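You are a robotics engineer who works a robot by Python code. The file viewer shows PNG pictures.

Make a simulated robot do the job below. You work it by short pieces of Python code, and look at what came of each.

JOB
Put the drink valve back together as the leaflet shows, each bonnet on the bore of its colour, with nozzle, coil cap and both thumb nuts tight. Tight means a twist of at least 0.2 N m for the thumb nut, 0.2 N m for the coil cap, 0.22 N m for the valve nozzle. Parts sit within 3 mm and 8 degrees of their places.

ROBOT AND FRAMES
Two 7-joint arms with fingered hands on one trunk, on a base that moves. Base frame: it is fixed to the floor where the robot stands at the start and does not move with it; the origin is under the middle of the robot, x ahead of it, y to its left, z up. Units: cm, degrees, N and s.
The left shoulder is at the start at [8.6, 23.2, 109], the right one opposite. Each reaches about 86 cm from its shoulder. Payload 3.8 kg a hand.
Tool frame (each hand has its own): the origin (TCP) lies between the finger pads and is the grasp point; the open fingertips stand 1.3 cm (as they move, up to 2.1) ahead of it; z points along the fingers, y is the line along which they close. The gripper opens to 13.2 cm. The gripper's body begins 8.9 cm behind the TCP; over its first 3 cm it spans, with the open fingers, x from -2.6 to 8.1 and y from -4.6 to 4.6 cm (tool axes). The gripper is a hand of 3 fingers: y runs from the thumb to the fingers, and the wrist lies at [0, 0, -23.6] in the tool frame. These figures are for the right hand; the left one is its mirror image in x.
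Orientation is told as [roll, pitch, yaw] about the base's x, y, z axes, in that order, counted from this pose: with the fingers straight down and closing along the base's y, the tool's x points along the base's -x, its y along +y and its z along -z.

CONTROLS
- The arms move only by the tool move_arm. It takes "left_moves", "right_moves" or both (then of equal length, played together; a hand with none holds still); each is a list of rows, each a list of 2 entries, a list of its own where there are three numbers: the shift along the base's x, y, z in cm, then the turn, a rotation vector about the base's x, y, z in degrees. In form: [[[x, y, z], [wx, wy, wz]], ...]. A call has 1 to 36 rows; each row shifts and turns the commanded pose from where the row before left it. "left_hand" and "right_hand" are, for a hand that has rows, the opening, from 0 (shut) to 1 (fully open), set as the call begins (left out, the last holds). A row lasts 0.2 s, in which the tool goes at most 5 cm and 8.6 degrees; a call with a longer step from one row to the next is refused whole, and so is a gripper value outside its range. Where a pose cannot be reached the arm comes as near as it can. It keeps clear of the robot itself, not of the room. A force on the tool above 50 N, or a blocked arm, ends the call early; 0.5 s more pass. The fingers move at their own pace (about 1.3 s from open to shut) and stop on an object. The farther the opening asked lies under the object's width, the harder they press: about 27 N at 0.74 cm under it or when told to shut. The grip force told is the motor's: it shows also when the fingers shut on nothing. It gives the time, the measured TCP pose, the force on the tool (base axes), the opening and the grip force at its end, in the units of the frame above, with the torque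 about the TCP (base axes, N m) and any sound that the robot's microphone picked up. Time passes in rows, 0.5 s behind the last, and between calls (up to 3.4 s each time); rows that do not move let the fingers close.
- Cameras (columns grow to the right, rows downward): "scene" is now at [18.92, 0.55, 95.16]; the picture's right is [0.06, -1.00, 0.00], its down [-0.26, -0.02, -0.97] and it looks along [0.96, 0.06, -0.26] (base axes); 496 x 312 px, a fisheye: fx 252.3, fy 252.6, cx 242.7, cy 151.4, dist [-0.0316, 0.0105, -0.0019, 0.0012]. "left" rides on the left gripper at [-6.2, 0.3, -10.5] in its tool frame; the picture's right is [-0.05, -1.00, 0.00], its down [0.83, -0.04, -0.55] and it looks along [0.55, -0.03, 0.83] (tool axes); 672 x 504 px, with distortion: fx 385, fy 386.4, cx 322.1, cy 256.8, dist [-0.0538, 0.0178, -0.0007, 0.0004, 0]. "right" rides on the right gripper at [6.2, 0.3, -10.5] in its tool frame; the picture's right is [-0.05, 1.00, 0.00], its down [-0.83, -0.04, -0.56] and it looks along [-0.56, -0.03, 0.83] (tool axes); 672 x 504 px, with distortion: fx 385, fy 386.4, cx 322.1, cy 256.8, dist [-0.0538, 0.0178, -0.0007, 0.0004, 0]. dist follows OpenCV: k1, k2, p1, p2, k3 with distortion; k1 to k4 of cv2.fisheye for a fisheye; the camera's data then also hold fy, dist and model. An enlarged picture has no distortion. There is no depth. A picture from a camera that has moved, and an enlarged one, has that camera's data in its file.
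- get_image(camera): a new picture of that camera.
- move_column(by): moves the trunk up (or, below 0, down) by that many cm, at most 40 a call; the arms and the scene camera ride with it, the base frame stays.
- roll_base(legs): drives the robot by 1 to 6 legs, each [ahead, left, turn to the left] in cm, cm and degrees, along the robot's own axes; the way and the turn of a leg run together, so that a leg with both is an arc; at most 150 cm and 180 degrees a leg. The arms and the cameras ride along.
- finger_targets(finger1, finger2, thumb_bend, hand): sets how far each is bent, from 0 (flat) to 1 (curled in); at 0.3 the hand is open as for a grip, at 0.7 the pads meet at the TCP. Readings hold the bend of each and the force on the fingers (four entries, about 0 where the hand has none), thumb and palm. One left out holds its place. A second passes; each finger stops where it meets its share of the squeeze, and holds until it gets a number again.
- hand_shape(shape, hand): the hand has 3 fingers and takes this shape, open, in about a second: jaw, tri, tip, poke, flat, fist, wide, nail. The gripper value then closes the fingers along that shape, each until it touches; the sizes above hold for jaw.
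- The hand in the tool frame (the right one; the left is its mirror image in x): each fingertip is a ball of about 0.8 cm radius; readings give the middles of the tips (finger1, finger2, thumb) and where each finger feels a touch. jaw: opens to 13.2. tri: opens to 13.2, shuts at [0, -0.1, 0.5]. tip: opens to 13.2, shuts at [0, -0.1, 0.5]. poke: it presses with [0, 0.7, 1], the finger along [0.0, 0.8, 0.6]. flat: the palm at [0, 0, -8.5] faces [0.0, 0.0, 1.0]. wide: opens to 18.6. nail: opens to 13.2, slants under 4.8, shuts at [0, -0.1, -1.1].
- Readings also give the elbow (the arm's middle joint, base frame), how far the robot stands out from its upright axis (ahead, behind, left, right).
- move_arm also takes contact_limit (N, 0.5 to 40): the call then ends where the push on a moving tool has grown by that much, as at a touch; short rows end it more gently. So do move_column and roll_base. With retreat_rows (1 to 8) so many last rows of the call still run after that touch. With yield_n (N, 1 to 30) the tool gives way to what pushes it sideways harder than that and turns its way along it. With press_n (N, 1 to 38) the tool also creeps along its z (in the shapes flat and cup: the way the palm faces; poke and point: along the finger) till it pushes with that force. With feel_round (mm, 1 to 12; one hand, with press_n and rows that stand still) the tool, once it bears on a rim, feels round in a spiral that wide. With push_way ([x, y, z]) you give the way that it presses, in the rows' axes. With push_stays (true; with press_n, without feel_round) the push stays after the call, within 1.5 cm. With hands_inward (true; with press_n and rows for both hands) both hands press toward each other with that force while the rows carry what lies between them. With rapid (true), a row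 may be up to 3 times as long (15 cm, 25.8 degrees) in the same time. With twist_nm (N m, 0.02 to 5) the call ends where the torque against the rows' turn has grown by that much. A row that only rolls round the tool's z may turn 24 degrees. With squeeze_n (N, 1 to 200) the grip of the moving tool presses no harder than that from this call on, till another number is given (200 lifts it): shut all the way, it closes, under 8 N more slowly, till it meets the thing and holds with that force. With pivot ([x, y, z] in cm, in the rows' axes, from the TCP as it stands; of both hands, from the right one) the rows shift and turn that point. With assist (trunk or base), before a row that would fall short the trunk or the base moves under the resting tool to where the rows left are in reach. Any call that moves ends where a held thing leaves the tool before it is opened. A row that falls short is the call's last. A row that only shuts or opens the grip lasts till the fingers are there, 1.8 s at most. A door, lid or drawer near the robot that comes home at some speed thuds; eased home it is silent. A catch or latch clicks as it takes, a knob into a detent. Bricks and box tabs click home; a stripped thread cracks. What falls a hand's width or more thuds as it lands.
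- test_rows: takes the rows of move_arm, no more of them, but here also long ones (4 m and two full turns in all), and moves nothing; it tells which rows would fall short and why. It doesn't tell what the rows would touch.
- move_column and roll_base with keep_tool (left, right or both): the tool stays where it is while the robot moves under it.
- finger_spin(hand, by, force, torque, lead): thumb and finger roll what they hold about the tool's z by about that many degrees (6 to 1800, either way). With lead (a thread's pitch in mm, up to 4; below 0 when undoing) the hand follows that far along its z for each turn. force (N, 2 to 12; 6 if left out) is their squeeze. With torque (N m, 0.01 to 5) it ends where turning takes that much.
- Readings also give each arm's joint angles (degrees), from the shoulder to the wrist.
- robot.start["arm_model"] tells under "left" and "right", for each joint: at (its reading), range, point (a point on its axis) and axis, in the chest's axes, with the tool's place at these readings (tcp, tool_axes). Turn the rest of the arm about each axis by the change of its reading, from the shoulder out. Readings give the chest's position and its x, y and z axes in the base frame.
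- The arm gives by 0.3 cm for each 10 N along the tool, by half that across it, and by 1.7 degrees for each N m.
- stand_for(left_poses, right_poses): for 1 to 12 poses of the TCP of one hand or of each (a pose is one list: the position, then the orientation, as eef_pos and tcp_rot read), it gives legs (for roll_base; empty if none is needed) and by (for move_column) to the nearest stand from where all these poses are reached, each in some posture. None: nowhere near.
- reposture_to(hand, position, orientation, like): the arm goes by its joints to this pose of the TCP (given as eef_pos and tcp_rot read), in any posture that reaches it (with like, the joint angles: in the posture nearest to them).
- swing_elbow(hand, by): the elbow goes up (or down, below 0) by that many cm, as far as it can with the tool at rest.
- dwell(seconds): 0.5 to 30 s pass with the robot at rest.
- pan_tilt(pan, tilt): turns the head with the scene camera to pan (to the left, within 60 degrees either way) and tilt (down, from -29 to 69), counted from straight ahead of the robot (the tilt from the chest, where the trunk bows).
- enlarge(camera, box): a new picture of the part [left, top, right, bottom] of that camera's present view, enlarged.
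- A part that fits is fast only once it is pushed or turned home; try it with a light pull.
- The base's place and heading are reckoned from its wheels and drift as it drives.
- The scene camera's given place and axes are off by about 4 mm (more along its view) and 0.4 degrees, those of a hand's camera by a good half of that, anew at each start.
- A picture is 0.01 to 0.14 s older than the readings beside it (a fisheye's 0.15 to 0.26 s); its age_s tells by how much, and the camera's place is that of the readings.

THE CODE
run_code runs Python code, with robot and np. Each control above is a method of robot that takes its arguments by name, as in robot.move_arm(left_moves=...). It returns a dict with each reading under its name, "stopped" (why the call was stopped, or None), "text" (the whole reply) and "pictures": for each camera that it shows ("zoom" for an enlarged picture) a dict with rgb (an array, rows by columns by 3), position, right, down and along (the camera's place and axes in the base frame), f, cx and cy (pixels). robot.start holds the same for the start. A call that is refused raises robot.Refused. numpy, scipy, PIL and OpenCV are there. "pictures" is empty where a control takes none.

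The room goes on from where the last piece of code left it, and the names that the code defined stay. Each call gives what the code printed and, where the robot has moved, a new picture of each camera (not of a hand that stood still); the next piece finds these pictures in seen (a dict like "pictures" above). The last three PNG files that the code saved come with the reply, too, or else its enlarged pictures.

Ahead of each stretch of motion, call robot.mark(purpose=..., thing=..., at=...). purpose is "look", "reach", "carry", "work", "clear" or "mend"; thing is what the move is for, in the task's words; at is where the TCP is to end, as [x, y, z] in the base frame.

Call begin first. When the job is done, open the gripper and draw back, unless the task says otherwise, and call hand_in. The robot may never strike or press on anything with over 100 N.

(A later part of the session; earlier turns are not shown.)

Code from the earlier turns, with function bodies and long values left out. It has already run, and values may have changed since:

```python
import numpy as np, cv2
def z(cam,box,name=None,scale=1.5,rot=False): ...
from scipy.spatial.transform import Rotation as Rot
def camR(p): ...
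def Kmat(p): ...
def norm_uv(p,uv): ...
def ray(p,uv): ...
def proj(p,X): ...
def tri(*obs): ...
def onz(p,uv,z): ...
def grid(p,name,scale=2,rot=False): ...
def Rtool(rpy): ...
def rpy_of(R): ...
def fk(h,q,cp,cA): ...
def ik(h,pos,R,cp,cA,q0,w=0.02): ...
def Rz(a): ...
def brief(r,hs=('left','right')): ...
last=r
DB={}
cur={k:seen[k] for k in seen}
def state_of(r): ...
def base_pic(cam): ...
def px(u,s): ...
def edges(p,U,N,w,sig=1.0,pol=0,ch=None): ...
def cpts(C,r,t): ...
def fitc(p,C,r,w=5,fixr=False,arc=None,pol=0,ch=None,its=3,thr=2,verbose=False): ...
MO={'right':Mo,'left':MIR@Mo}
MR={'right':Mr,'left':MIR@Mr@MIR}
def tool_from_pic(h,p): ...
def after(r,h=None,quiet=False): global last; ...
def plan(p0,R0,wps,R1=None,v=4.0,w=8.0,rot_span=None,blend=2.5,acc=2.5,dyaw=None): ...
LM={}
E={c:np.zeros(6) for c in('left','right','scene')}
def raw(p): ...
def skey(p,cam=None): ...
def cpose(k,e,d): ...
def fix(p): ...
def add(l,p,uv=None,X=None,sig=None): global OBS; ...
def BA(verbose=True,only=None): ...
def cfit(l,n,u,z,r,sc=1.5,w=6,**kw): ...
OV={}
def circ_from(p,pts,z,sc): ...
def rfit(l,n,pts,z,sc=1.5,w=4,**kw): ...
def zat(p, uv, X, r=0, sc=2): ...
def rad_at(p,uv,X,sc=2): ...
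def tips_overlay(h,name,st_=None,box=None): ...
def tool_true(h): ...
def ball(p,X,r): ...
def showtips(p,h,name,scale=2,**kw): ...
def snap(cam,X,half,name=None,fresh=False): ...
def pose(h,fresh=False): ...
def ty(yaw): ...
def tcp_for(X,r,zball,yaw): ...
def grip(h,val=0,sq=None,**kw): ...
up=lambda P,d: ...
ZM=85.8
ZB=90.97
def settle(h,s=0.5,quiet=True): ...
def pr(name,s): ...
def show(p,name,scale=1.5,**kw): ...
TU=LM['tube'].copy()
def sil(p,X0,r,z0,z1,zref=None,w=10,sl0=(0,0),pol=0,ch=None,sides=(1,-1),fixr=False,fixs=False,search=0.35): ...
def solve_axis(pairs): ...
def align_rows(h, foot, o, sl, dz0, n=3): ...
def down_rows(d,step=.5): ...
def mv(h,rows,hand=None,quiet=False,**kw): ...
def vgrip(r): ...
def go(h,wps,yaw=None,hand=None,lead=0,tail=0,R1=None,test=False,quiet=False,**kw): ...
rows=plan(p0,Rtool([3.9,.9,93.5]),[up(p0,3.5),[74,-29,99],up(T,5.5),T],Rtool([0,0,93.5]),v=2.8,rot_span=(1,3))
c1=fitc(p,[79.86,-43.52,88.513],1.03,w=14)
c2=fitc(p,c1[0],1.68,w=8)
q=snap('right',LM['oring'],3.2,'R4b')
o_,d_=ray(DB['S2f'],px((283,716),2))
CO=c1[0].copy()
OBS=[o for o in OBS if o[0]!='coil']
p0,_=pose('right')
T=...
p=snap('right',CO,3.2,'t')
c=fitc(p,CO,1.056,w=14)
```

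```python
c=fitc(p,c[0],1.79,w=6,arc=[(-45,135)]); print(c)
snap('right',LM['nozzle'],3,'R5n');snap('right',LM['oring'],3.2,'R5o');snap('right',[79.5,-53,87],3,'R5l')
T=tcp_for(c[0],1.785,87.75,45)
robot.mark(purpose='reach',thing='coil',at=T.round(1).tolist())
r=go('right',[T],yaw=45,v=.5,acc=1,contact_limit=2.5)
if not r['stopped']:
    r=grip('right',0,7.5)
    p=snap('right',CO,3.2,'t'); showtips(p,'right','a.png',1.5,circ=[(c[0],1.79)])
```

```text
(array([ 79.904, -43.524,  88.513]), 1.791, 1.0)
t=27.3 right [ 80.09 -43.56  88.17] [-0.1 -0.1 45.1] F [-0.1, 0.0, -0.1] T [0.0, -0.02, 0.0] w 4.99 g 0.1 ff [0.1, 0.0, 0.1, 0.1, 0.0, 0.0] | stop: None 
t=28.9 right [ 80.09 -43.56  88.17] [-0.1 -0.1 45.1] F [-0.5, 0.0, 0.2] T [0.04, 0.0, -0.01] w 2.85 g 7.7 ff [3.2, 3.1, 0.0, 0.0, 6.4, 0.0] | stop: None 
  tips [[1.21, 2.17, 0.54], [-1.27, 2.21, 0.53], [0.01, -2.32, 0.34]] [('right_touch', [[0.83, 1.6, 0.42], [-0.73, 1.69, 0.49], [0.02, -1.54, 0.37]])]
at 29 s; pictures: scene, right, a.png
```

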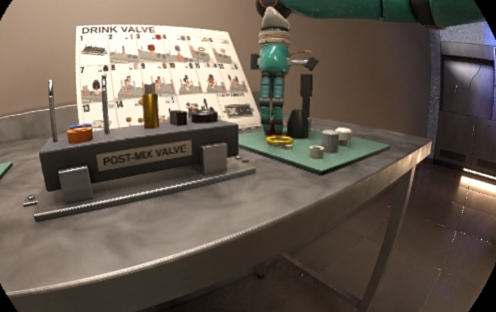

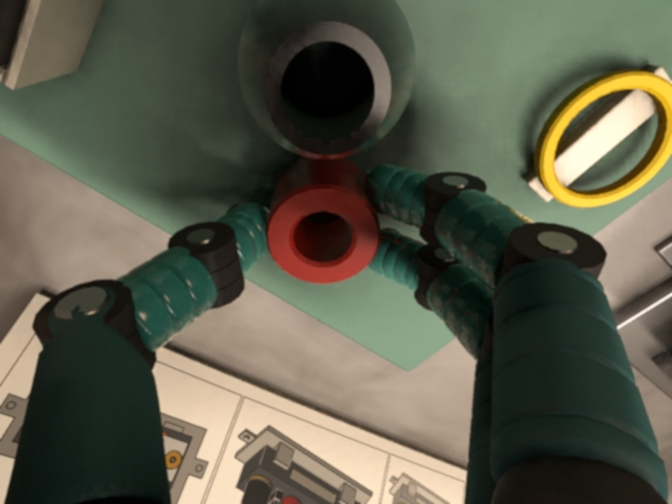

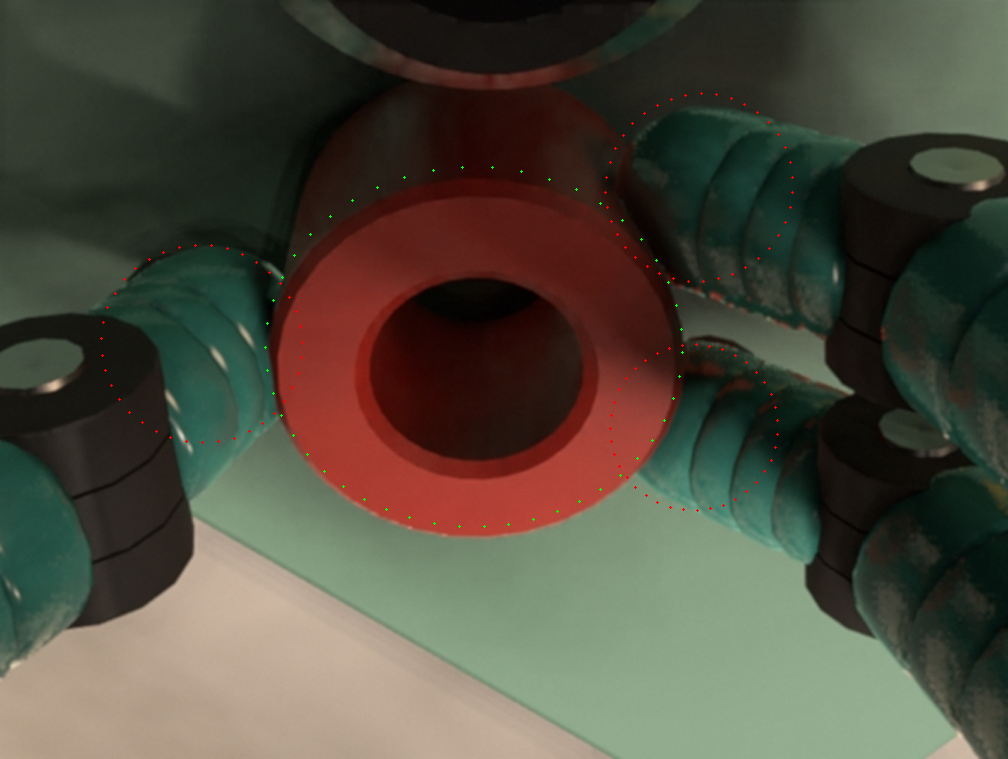

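```python
p0,_=pose('right')
H=np.array([*TU[:2],98.8])-.2*ty(93.5)
robot.mark(purpose='carry',thing='coil over the brass tube',at=[round(H[0],1),round(H[1],1),93.3])
r=go('right',[up(p0,5),[71.5,-23,100],H],yaw=93.5,v=2.6,rot_span=(1,3),tail=2)
base_pic('left')
for c,n,hs in(('scene','S6',4),('left','L6',3.8),('right','R6',3.4)): snap(c,up(TU,1.5),hs,n)
prs=[]
for n,zr in(('S6',(96.6,97.4)),('L6',(96.6,98.2)),('R6',(96.6,97.4))):
    p=DB[n]; p['ov']=[]
    b=sil(p,TU,.875,91.5,93.5,zref=TU[2],fixs=True)
    a=sil(p,[TU[0],TU[1],96.4],1.79,*zr,zref=96.4,fixs=True)
    pr(n+' tube',b);pr(n+' part',a); prs.append((a,b))
show(DB['S6'],'a.png',2);show(DB['L6'],'b.png');show(DB['R6'],'c.png')
```

```text
t=32.4 right [ 70.28 -18.32  98.76] [-0.1  0.3 93.6] F [1.1, -0.1, 0.1] T [-0.06, -0.02, 0.04] w 2.85 g 7.4 ff [3.4, 3.4, 0.0, 0.0, 6.4, 0.0] | stop: None 
S6 tube n=[0.18 0.98] off=0.008 tilt=0.00 r=0.873 q=0.56
S6 part n=[0.18 0.98] off=0.008 tilt=0.00 r=1.791 q=1.00
L6 tube n=[ 0.99 -0.12] off=-0.091 tilt=-0.00 r=0.878 q=0.96
L6 part n=[ 0.99 -0.12] off=0.080 tilt=0.00 r=1.776 q=0.50
R6 tube n=[-1.    0.01] off=0.186 tilt=0.00 r=0.879 q=0.42
R6 part n=[-1.    0.01] off=0.046 tilt=-0.00 r=1.813 q=0.71
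at 32 s; pictures: scene, right, a.png, b.png, c.png
```

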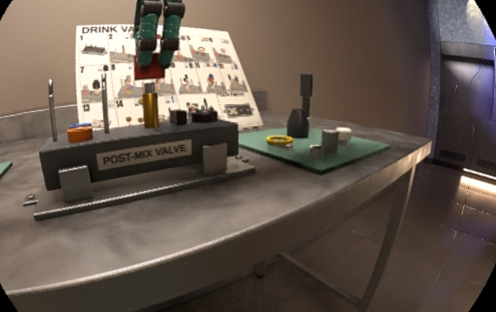

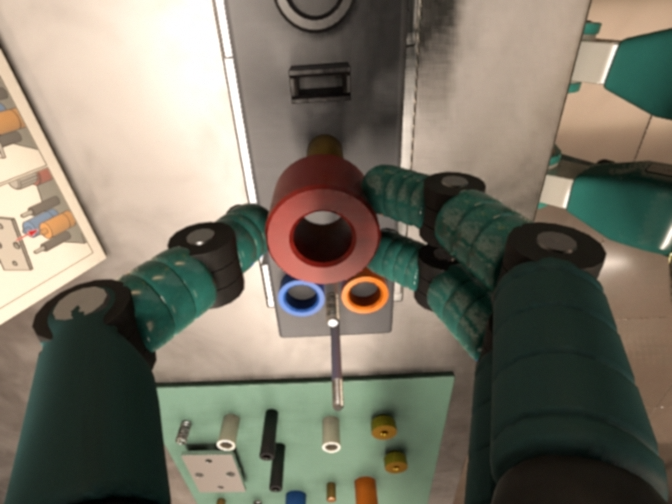

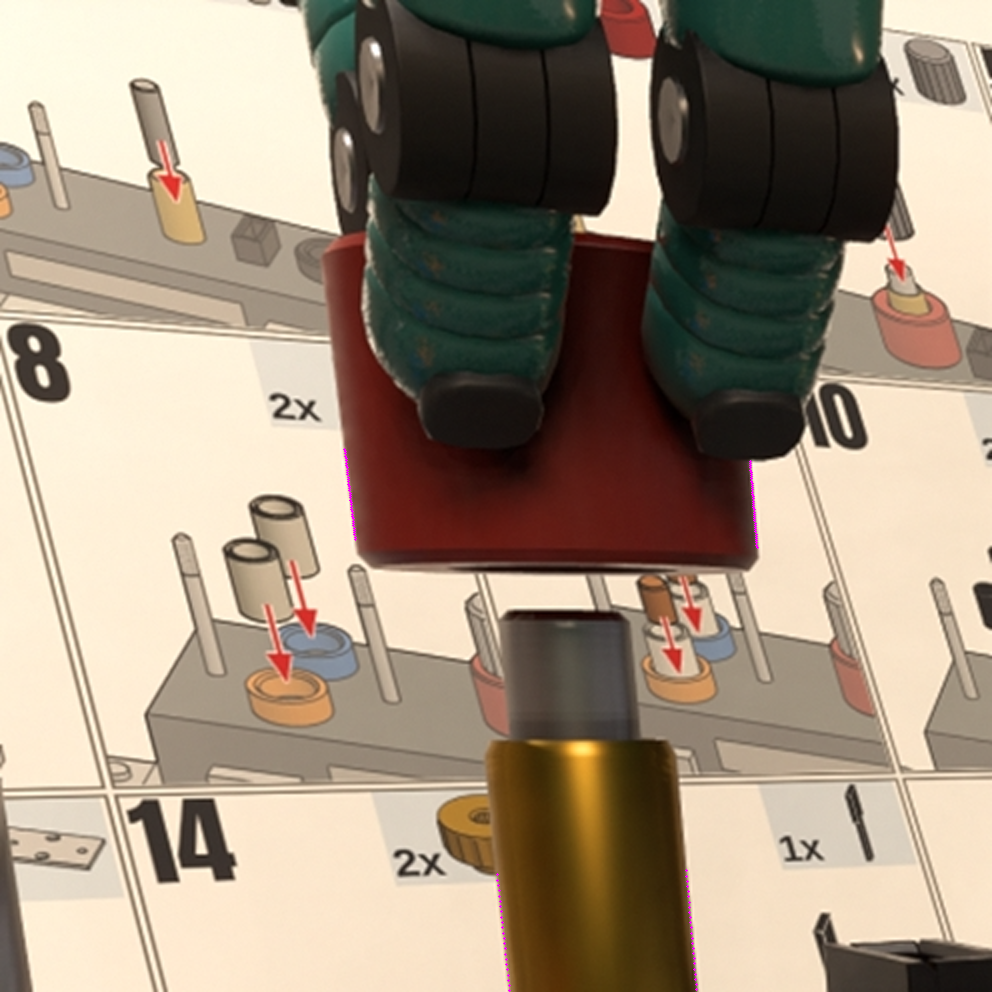

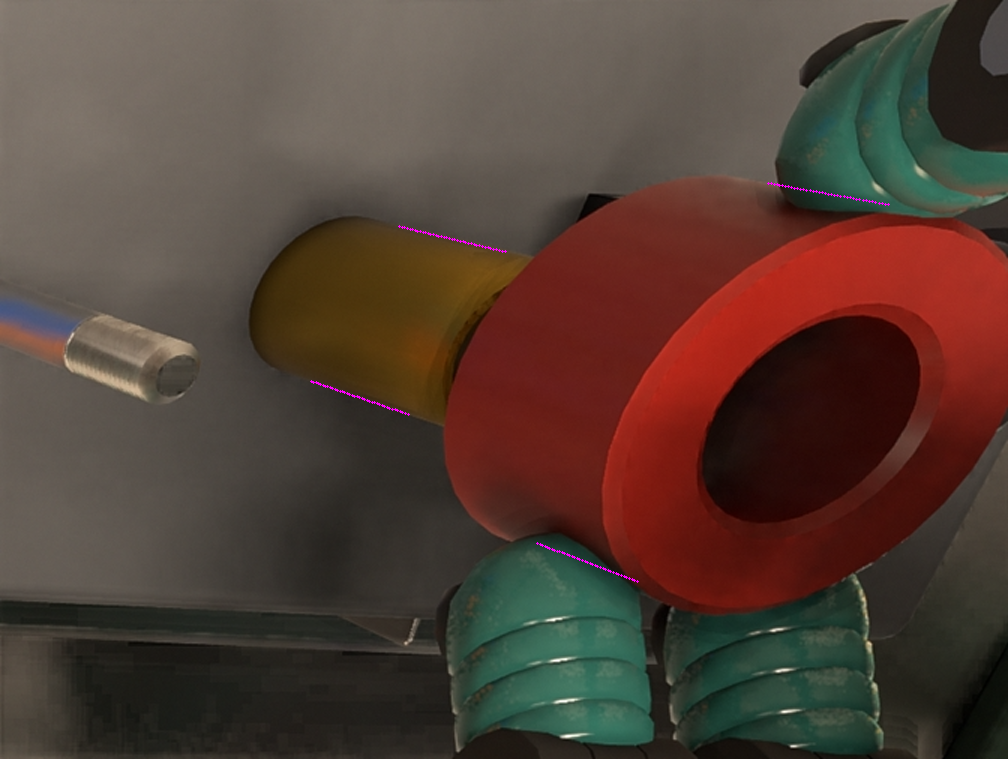

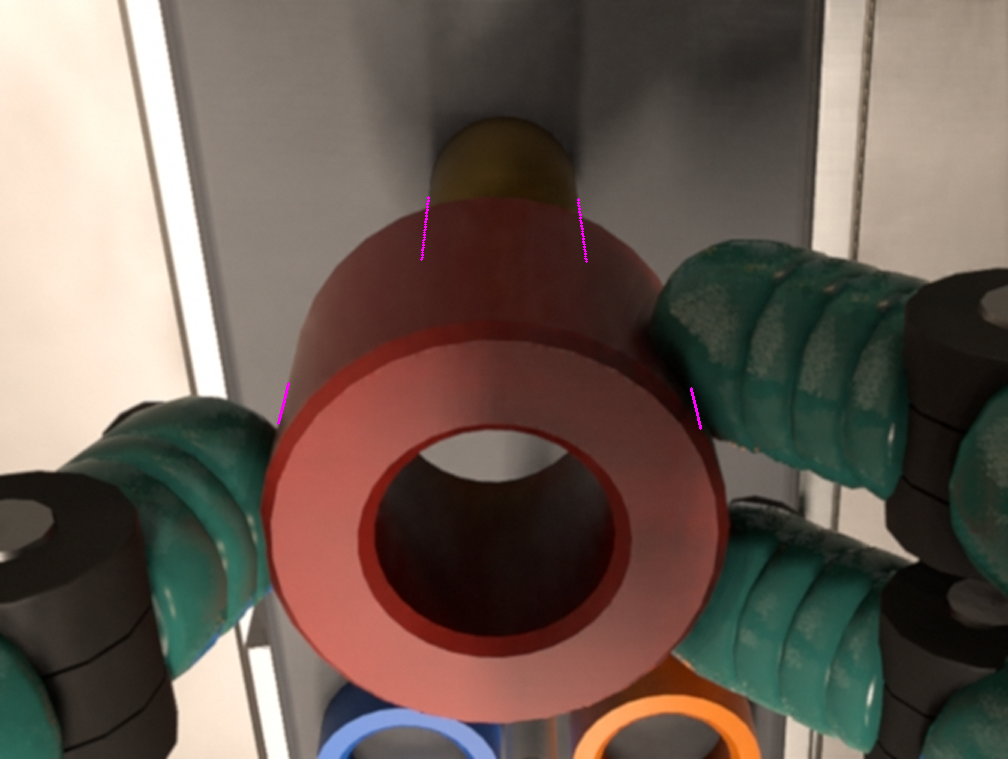

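```python
o,sl=solve_axis(prs)
z0=pose('right')[0][2]
rows=align_rows('right',[TU[0],TU[1],96.4],o,[0,0],.8,2)+down_rows(4.8,.48)
r=mv('right',rows,contact_limit=3.5); print(z0-pose('right')[0][2])
p=snap('scene',up(TU,-1),4,'t'); show(p,'a.png',2,circ=[([TU[0],TU[1],ZB],1.79)])
```

```text
offset [ 0.154 -0.031] res [-0.002 -0.014 -0.014] slope deg [0. 0.] res [0. 0. 0.]
t=35.1 right [ 70.21 -18.43  93.3 ] [-0.1  0.2 93.6] F [-0.3, -0.9, 2.9] T [0.0, 0.02, -0.01] w 2.85 g 8.3 ff [3.8, 3.8, 0.1, 0.1, 7.1, 0.0] | stop: None 
5.454862436427149
at 35 s; pictures: scene, right, a.png
```

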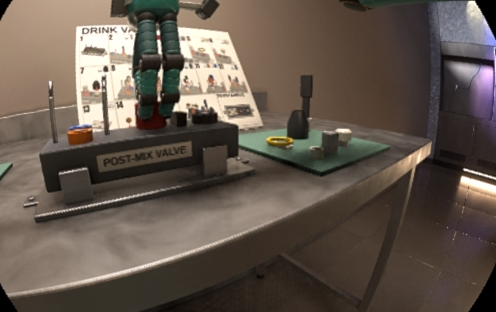

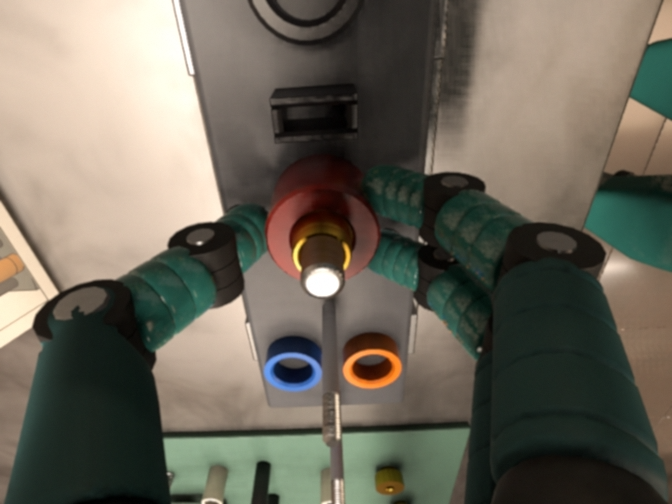

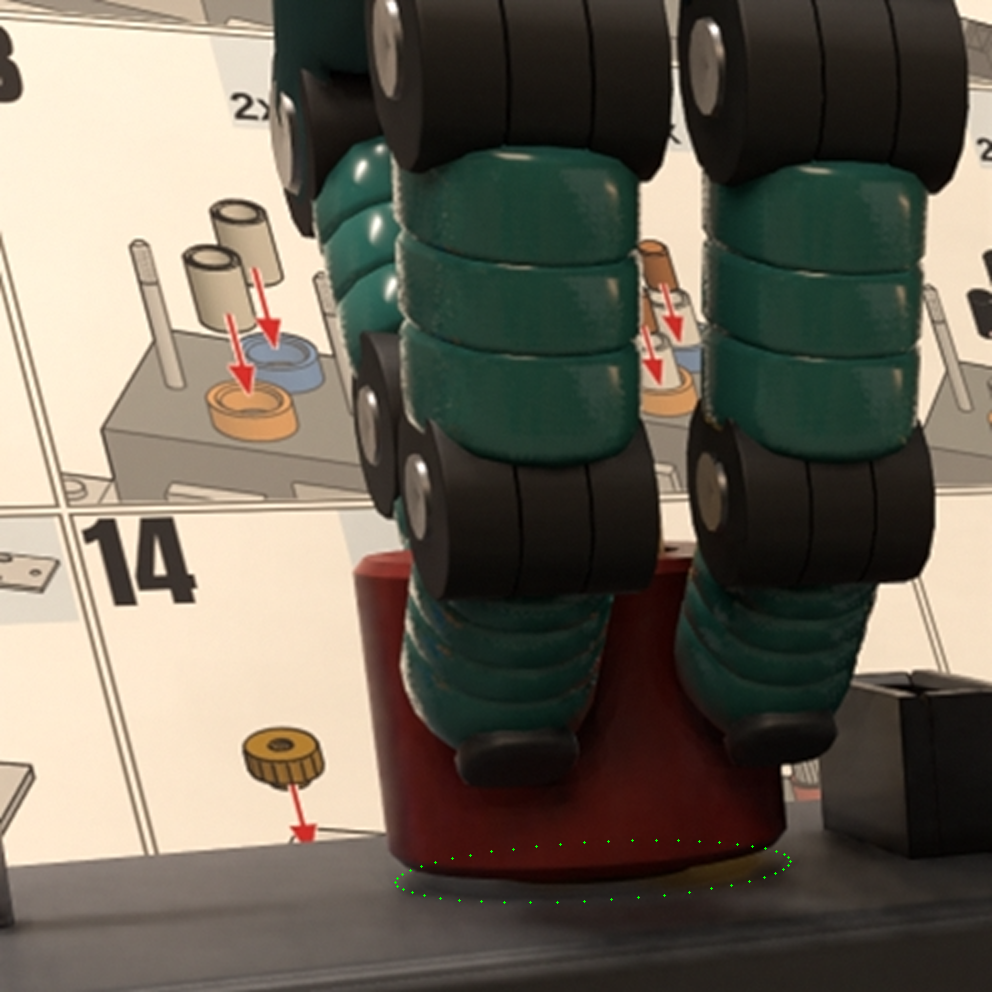

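```python
def tool_pt(uv,xplane,h='right'):
    n=norm_uv(cur[h],uv)[0]; e=E[h]; o=MO[h]+MR[h]@e[:3]; d=MR[h]@Rot.from_rotvec(e[3:],degrees=True).as_matrix()@np.r_[n,1]
    return o+d*(xplane-o[0])/d[0]
J={0.0:[(405,181),(506,236),(245,232),(128,292)],1.93:[(436,181),(541,241),(218,234),(98,297)],2.85:[(453,181),(558,241),(200,237),(77,302)],4.99:[(491,182),(592,247),(168,238),(48,311)],6.54:[(517,183),(616,251),(147,241),(33,321)]}
for w_,U in J.items(): print(w_,[tool_pt(u,x).round(2).tolist() for u,x in zip(U,(2.1,2.2,1.0,1.1))])
# barrel sizes from the side view
p=DB['S2f']; t_=np.array([66.325,-41.481,98.993]);R_=Rtool([0,-.1,93.4])
def sc_tool(uv,xp):
    o,d=ray(p,px(uv,2)); o=R_.T@(o-t_);d=R_.T@d; return (o+d*(xp-o[0])/d[0]).round(2)
for nm,uv,xp in(('f2 distal',(775,392),-2.1),('rim',(710,398),-2.05),('rim low',(765,470),-2.05),('f2 mid',(845,38),-2.2),('rim',(770,45),-2.15),('th distal',(161,477),-1.0),('rim',(118,482),-.95),('th mid',(109,249),-1.1),('rim',(64,255),-1.05)): print(nm,sc_tool(uv,xp))
```

```text
0.0 [[2.1, 2.45, -1.15], [2.2, 3.86, -4.26], [1.0, -1.91, -1.52], [1.1, -4.09, -4.1]]
1.93 [[2.1, 3.25, -1.24], [2.2, 4.44, -4.5], [1.0, -2.66, -1.55], [1.1, -4.72, -4.24]]
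2.85 [[2.1, 3.68, -1.29], [2.2, 4.75, -4.52], [1.0, -3.13, -1.67], [1.1, -5.13, -4.39]]
4.99 [[2.1, 4.61, -1.46], [2.2, 5.26, -4.78], [1.0, -4.04, -1.64], [1.1, -5.64, -4.65]]
6.54 [[2.1, 5.23, -1.59], [2.2, 5.61, -4.94], [1.0, -4.6, -1.75], [1.1, -5.79, -4.95]]
f2 distal [-2.1   5.36 -1.37]
rim [-2.05  4.55 -1.42]
rim low [-2.05  5.32 -0.58]
f2 mid [-2.2   5.75 -4.71]
rim [-2.15  4.88 -4.85]
th distal [-1.   -4.59 -1.67]
rim [-0.95 -5.47 -1.7 ]
th mid [-1.1  -5.74 -4.81]
rim [-1.05 -6.69 -4.9 ]
at 35 s; pictures: none, as the robot has not moved
```

```python
def hand_pts(w):
    S=[]
    def seg(a,b,ra,rb,n=6):
        for t in np.linspace(0,1,n): S.append([*(np.array(a)*(1-t)+np.array(b)*t),ra*(1-t)+rb*t])
    def barrel(c,r,hl):
        for sx in(-hl,0,hl):
            for a in np.radians(np.arange(0,360,20)): S.append([c[0]+sx,c[1]+r*np.cos(a),c[2]+r*np.sin(a),0.0])
    for x in(1.2,-1.2):
        a=[x,w/2+.8,.5];b=[x,2.47+.43*w,-1.15-.055*w];c=[x,3.9+.28*w,-4.25-.1*w];d=[x,2.8,-9]
        seg(a,b,.8,.8);seg(b,c,.82,.87);seg(c,d,.9,1.);barrel(b,.8,.9);barrel(c,.87,.97); S.append([x,w/2+1.0,1.1,.35])
    a=[0,-w/2-.9,.4];b=[0,-1.9-.42*w,-1.5-.03*w];c=[0,-4.1-.3*w,-4.1-.1*w];d=[0,-3,-9]
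    seg(a,b,.9,.9);seg(b,c,.9,.95);seg(c,d,1,1.1);barrel(b,.87,.97);barrel(c,.95,1.05); S.append([0,-w/2-1.25,1.05,.35])
    return np.array(S)
VY=3.7
def cyl(C,r,top): return ('c',np.array(C[:2],float),r,top)
def box(C,hx,hy,top,yaw=VY): return ('b',np.array(C[:2],float),(hx,hy,yaw),top)
def clear(T,yaw,w,obs,rp=(0,0)):
    S=hand_pts(w); P=S[:,:3]@Rtool([rp[0],rp[1],yaw]).T+T; out=(99,None)
    for k,o in obs.items():
        d=P[:,:2]-o[1]
        if o[0]=='c': dh=np.linalg.norm(d,axis=1)-o[2]
        else:
            d=abs(d@Rz(o[2][2])[:2,:2])-o[2][:2]; dh=np.linalg.norm(np.maximum(d,0),axis=1)+np.minimum(d.max(1),0)
        dv=P[:,2]-o[3]; dd=np.hypot(np.maximum(dh,0),np.maximum(dv,0))+np.minimum(np.maximum(dh,dv),0)-S[:,3]
        if dd.min()<out[0]: out=(round(float(dd.min()),2),k)
    return out
D=DB['S2d']; SK=(LM['tube']+LM['boss'])/2
print('socket top',zat(D,(570,521),SK,1.25), 'corners',[onz(DB['R1b'],px(u,1.5),92.55).round(2) for u in((459,333),(555,327),(476,481),(570,476))])
OB={'studL':cyl(LM['studL'],.3,97.36),'studR':cyl(LM['studR'],.3,97.36),'socket':box(SK,1.3,.65,92.6),'coil':cyl(TU,1.79,93.68)}
for w_ in(2.2,3.4):
    print('cap',w_,[(y,)+clear(np.r_[TU[:2],96.5]-.25*ty(y),y,w_,{k:OB[k] for k in('studR',)}) for y in range(-180,180,15)])
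OB['cap']=cyl(TU,1.35,96.8)
for w_ in(3.6,4.8):
    print('noz',w_,[(y,)+clear(np.r_[LM['boss'][:2],94.0]-.17*ty(y),y,w_,OB) for y in range(-180,180,15)])
```

```text
socket top 92.602 corners [array([ 69.25, -22.42,  92.55]), array([ 69.15, -21.17,  92.55]), array([ 71.72, -22.28,  92.55]), array([ 71.63, -21.01,  92.55])]
cap 2.2 [(-180, 1.02, 'studR'), (-165, 1.0, 'studR'), (-150, 1.29, 'studR'), (-135, 2.15, 'studR'), (-120, 3.04, 'studR'), (-105, 3.71, 'studR'), (-90, 3.37, 'studR'), (-75, 2.86, 'studR'), (-60, 2.29, 'studR'), (-45, 1.53, 'studR'), (-30, 0.62, 'studR'), (-15, 0.76, 'studR'), (0, 0.98, 'studR'), (15, 0.88, 'studR'), (30, 0.5, 'studR'), (45, 1.02, 'studR'), (60, 1.92, 'studR'), (75, 2.61, 'studR'), (90, 3.09, 'studR'), (105, 3.62, 'studR'), (120, 3.41, 'studR'), (135, 2.66, 'studR'), (150, 1.73, 'studR'), (165, 1.04, 'studR')]
cap 3.4 [(-180, 0.64, 'studR'), (-165, 0.59, 'studR'), (-150, 1.09, 'studR'), (-135, 2.14, 'studR'), (-120, 3.05, 'studR'), (-105, 3.82, 'studR'), (-90, 3.67, 'studR'), (-75, 3.01, 'studR'), (-60, 2.37, 'studR'), (-45, 1.53, 'studR'), (-30, 0.51, 'studR'), (-15, 0.32, 'studR'), (0, 0.5, 'studR'), (15, 0.42, 'studR'), (30, 0.12, 'studR'), (45, 1.02, 'studR'), (60, 1.92, 'studR'), (75, 2.66, 'studR'), (90, 3.31, 'studR'), (105, 3.98, 'studR'), (120, 3.47, 'studR'), (135, 2.66, 'studR'), (150, 1.65, 'studR'), (165, 0.72, 'studR')]
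noz 3.6 [(-180, 0.0, 'socket'), (-165, 0.0, 'socket'), (-150, 0.02, 'socket'), (-135, 0.41, 'socket'), (-120, 0.98, 'socket'), (-105, 1.63, 'socket'), (-90, 1.49, 'socket'), (-75, 0.87, 'socket'), (-60, 0.34, 'socket'), (-45, -0.02, 'socket'), (-30, -0.05, 'socket'), (-15, -0.05, 'socket'), (0, -0.04, 'socket'), (15, -0.05, 'socket'), (30, -0.05, 'socket'), (45, -0.05, 'socket'), (60, 0.13, 'socket'), (75, 0.58, 'socket'), (90, 1.17, 'socket'), (105, 1.81, 'socket'), (120, 1.31, 'socket'), (135, 0.68, 'socket'), (150, 0.21, 'socket'), (165, 0.0, 'socket')]
noz 4.8 [(-180, -0.17, 'cap'), (-165, 0.0, 'socket'), (-150, 0.13, 'socket'), (-135, 0.51, 'socket'), (-120, 1.15, 'socket'), (-105, 1.87, 'socket'), (-90, 1.88, 'socket'), (-75, 1.17, 'socket'), (-60, 0.51, 'socket'), (-45, 0.1, 'socket'), (-30, -0.05, 'socket'), (-15, -0.11, 'cap'), (0, -0.05, 'socket'), (15, -0.13, 'cap'), (30, -0.05, 'socket'), (45, -0.05, 'socket'), (60, 0.26, 'socket'), (75, 0.82, 'socket'), (90, 1.52, 'socket'), (105, 2.23, 'socket'), (120, 1.51, 'socket'), (135, 0.82, 'socket'), (150, 0.28, 'socket'), (165, 0.0, 'socket')]
at 35 s; pictures: none, as the robot has not moved
```

```python
SK=np.array([70.44,-21.72,92.6]); OB['socket']=box(SK,1.25,.64,92.6)
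p0,_=pose('right'); CP=LM['cap'].copy()
T=tcp_for(CP,1.3,88.22,93.5); print(T,vgrip(1.3))
robot.mark(purpose='clear',thing='coil',at=up(p0,5).round(1).tolist())
r=go('right',[up(p0,5.5),[68.5,-29,98.5],up(T,6),up(T,2.6)],yaw=93.5,hand=4.1/13.2,lead=2,v=2.8,tail=1)
robot.mark(purpose='reach',thing='coil cap',at=T.round(1).tolist())
p=snap('right',CP,3.0,'R7'); c=fitc(p,CP,1.09,w=16); print(c,CP); show(p,'a.png',circ=[c[:2]])
p=snap('right',[67.5,-48.5,88],3.0,'R7d'); show(p,'b.png')
p=snap('scene',up(TU,-1),4,'t'); show(p,'c.png',2,circ=[([TU[0],TU[1],ZB],1.79)])
```

```text
[ 66.    -43.435  88.67 ] (np.float64(0.23132729372477545), np.float64(2.1373454125504496))
t=39.7 right [ 65.85 -43.43  91.11] [ 0.1  0.3 93.5] F [-0.6, 1.5, 0.6] T [-0.01, 0.05, 0.01] w 4.08 g 0.1 ff [0.0, 0.0, 0.0, 0.1, 0.0, 0.1] | stop: None 
(array([ 65.723, -43.428,  88.875]), 1.105, 0.83) [ 65.769 -43.449  88.875]
at 40 s; pictures: scene, right, a.png, b.png, c.png
```

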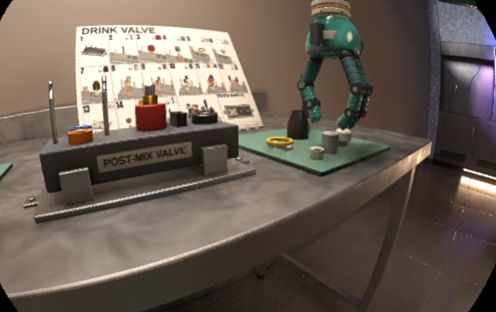

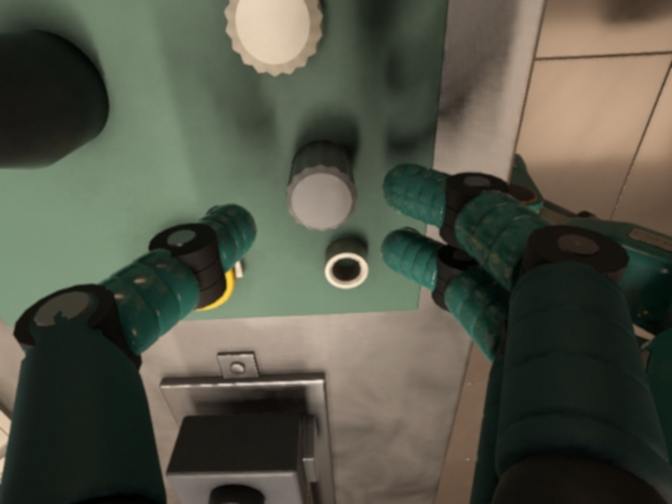

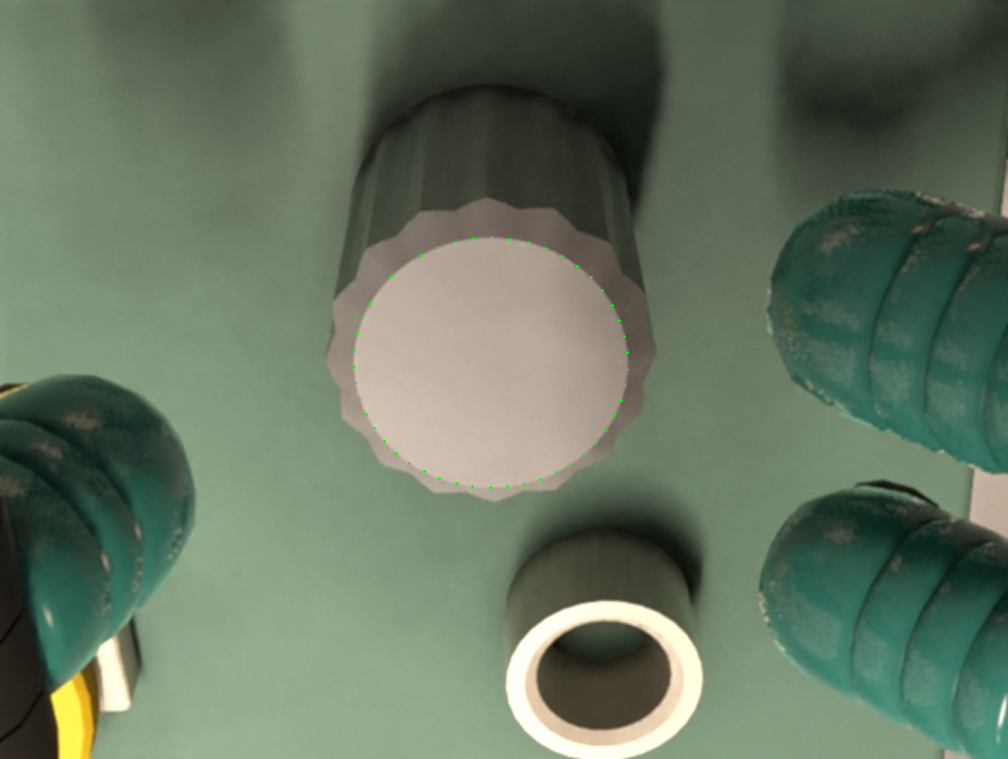

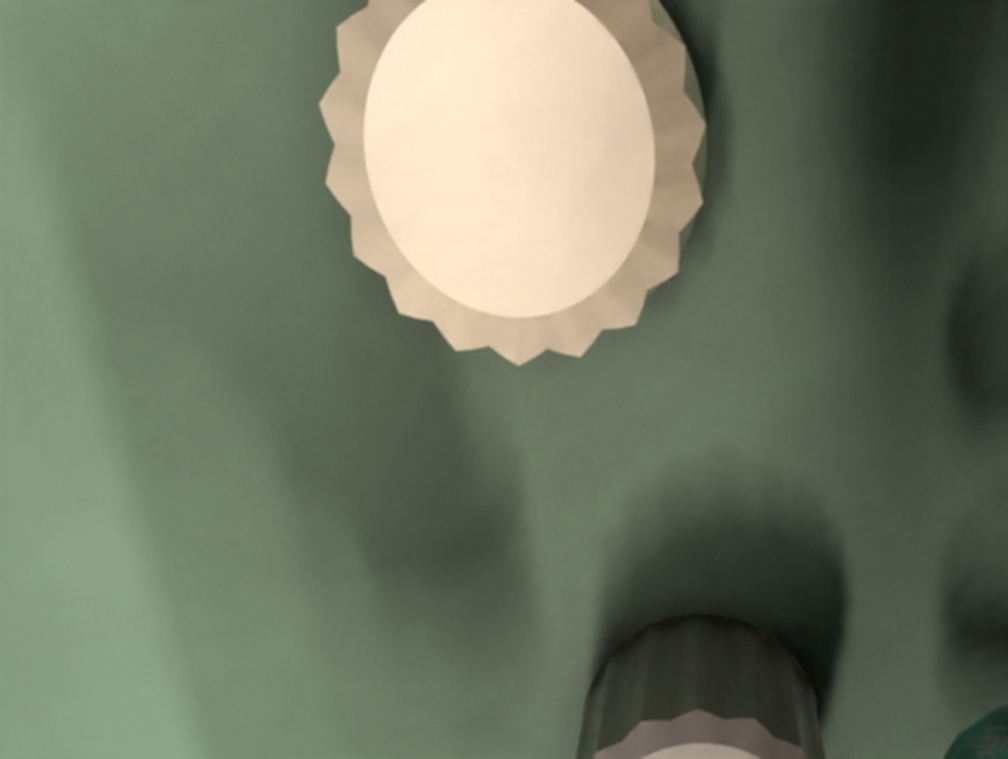

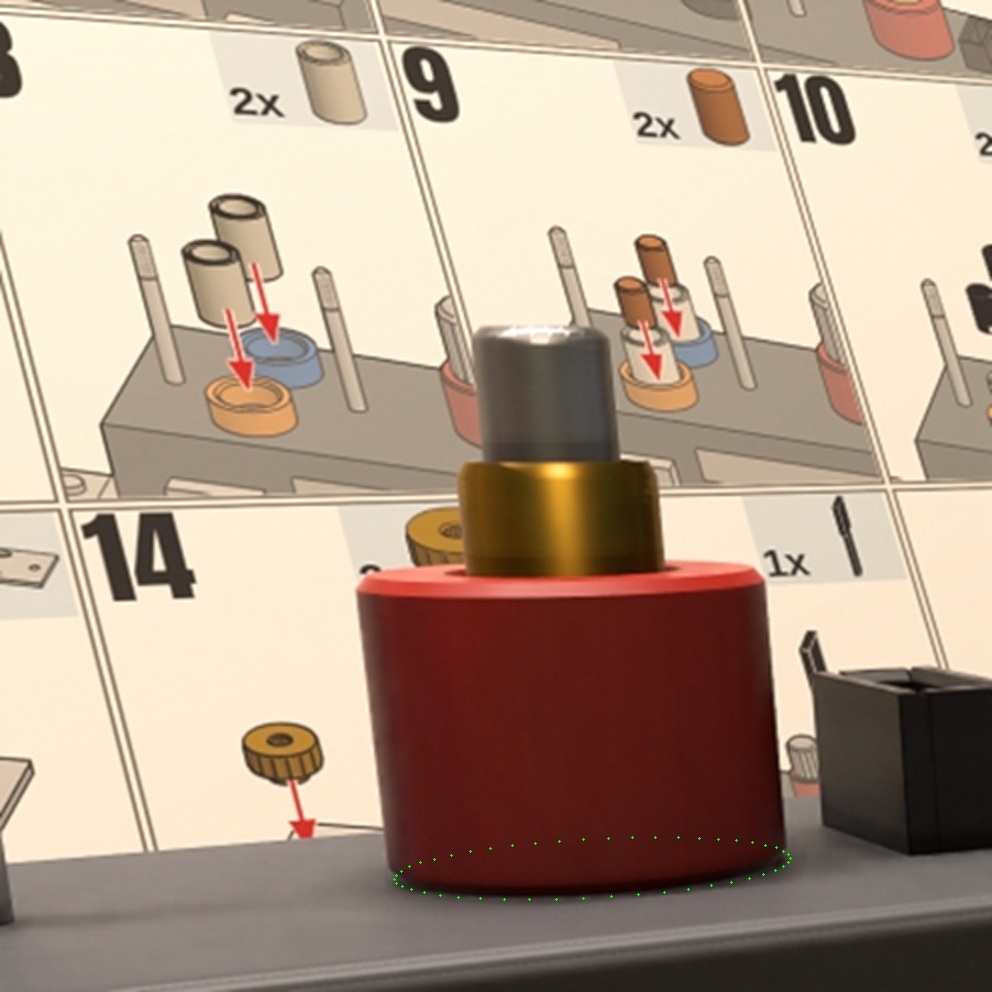

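```python
rfit('diff','R7d',[(364,135),(655,160),(520,317)],88.45); add('diff','S2a',px((624,414),2)); add('cap',DB['R7'],X=c[0])
print(tri((DB['R7d'],proj(DB['R7d'],OV['R7d'][-1][0])[0]),(DB['S2a'],px((624,414),2))))
T=tcp_for(c[0],1.3,88.17,93.5)
r=go('right',[T],yaw=93.5,v=.5,acc=1,contact_limit=2.5)
assert not r['stopped']
r=grip('right',0,7.5)
assert 1.5<r['right_width']<2.4
p0,_=pose('right'); CAPDZ=p0[2]-ZM
H=np.array([TU[0]-.12,TU[1],96.4+CAPDZ])-.26*ty(138)
go('right',[up(p0,5),[69.5,-23,100.3],H],yaw=138,v=2.6,rot_span=(1,3),test=True)
robot.mark(purpose='carry',thing='coil cap onto the tube',at=[round(H[0],1),round(H[1],1),96.7])
r=go('right',[up(p0,5),[69.5,-23,100.3],H],yaw=138,v=2.6,rot_span=(1,3),tail=2)
print(r['right_joint angles'],r["right joints allow a turn about the tool's z of"] if "right joints allow a turn about the tool's z of" in r else '')
base_pic('left')
for c_,n,hs in(('scene','S8',4),('left','L8',3.8),('right','R8',3.4)): snap(c_,up(TU,1.5),hs,n)
show(DB['S8'],'a.png',2);show(DB['L8'],'b.png');show(DB['R8'],'c.png')
```

```text
diff R7d [ 67.237 -49.101  88.45 ] 1.117 0.82 (init [ 67.23 -49.1   88.45] 1.12 )
(array([ 67.246, -49.092,  88.558]), [0.024, 0.024])
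t=41.4 right [ 66.04 -43.35  88.63] [-0.  -0.5 93.5] F [0.5, 0.7, 0.0] T [0.0, -0.02, 0.0] w 4.08 g 0.0 ff [0.0, 0.1, 0.0, 0.1, 0.1, 0.1] | stop: None 
t=43.0 right [ 66.06 -43.34  88.65] [-0.  -0.5 93.5] F [0.0, -0.3, -0.4] T [-0.01, 0.03, 0.01] w 1.84 g 7.4 ff [3.6, 3.3, 0.0, 0.0, 6.6, 0.1] | stop: None 
  tips [[1.22, 1.81, 0.6], [-1.18, 1.7, 0.55], [0.02, -1.79, 0.46]] [('right_touch', [[0.78, 1.28, 0.48], [-0.79, 1.24, 0.48], [-0.05, -1.13, 0.22]])]
15 every row is in reach
right fingertips at the last pose, as now bent (base frame): [[69.9, -20.4, 98.7], [68.2, -18.7, 98.8], [71.4, -16.9, 98.9]]
t=46.5 right [ 70.38 -18.25  99.16] [  0.1  -0.1 137.9] F [0.2, 0.3, -0.1] T [0.01, 0.01, -0.02] w 1.84 g 7.5 ff [3.8, 3.3, 0.0, 0.0, 6.8, 0.1] | stop: None 
[117.3, 61.5, -59.4, 108.5, 106.3, -104.5, -147.5] [330.0, -20.0]
at 47 s; pictures: scene, right, a.png, b.png, c.png
```

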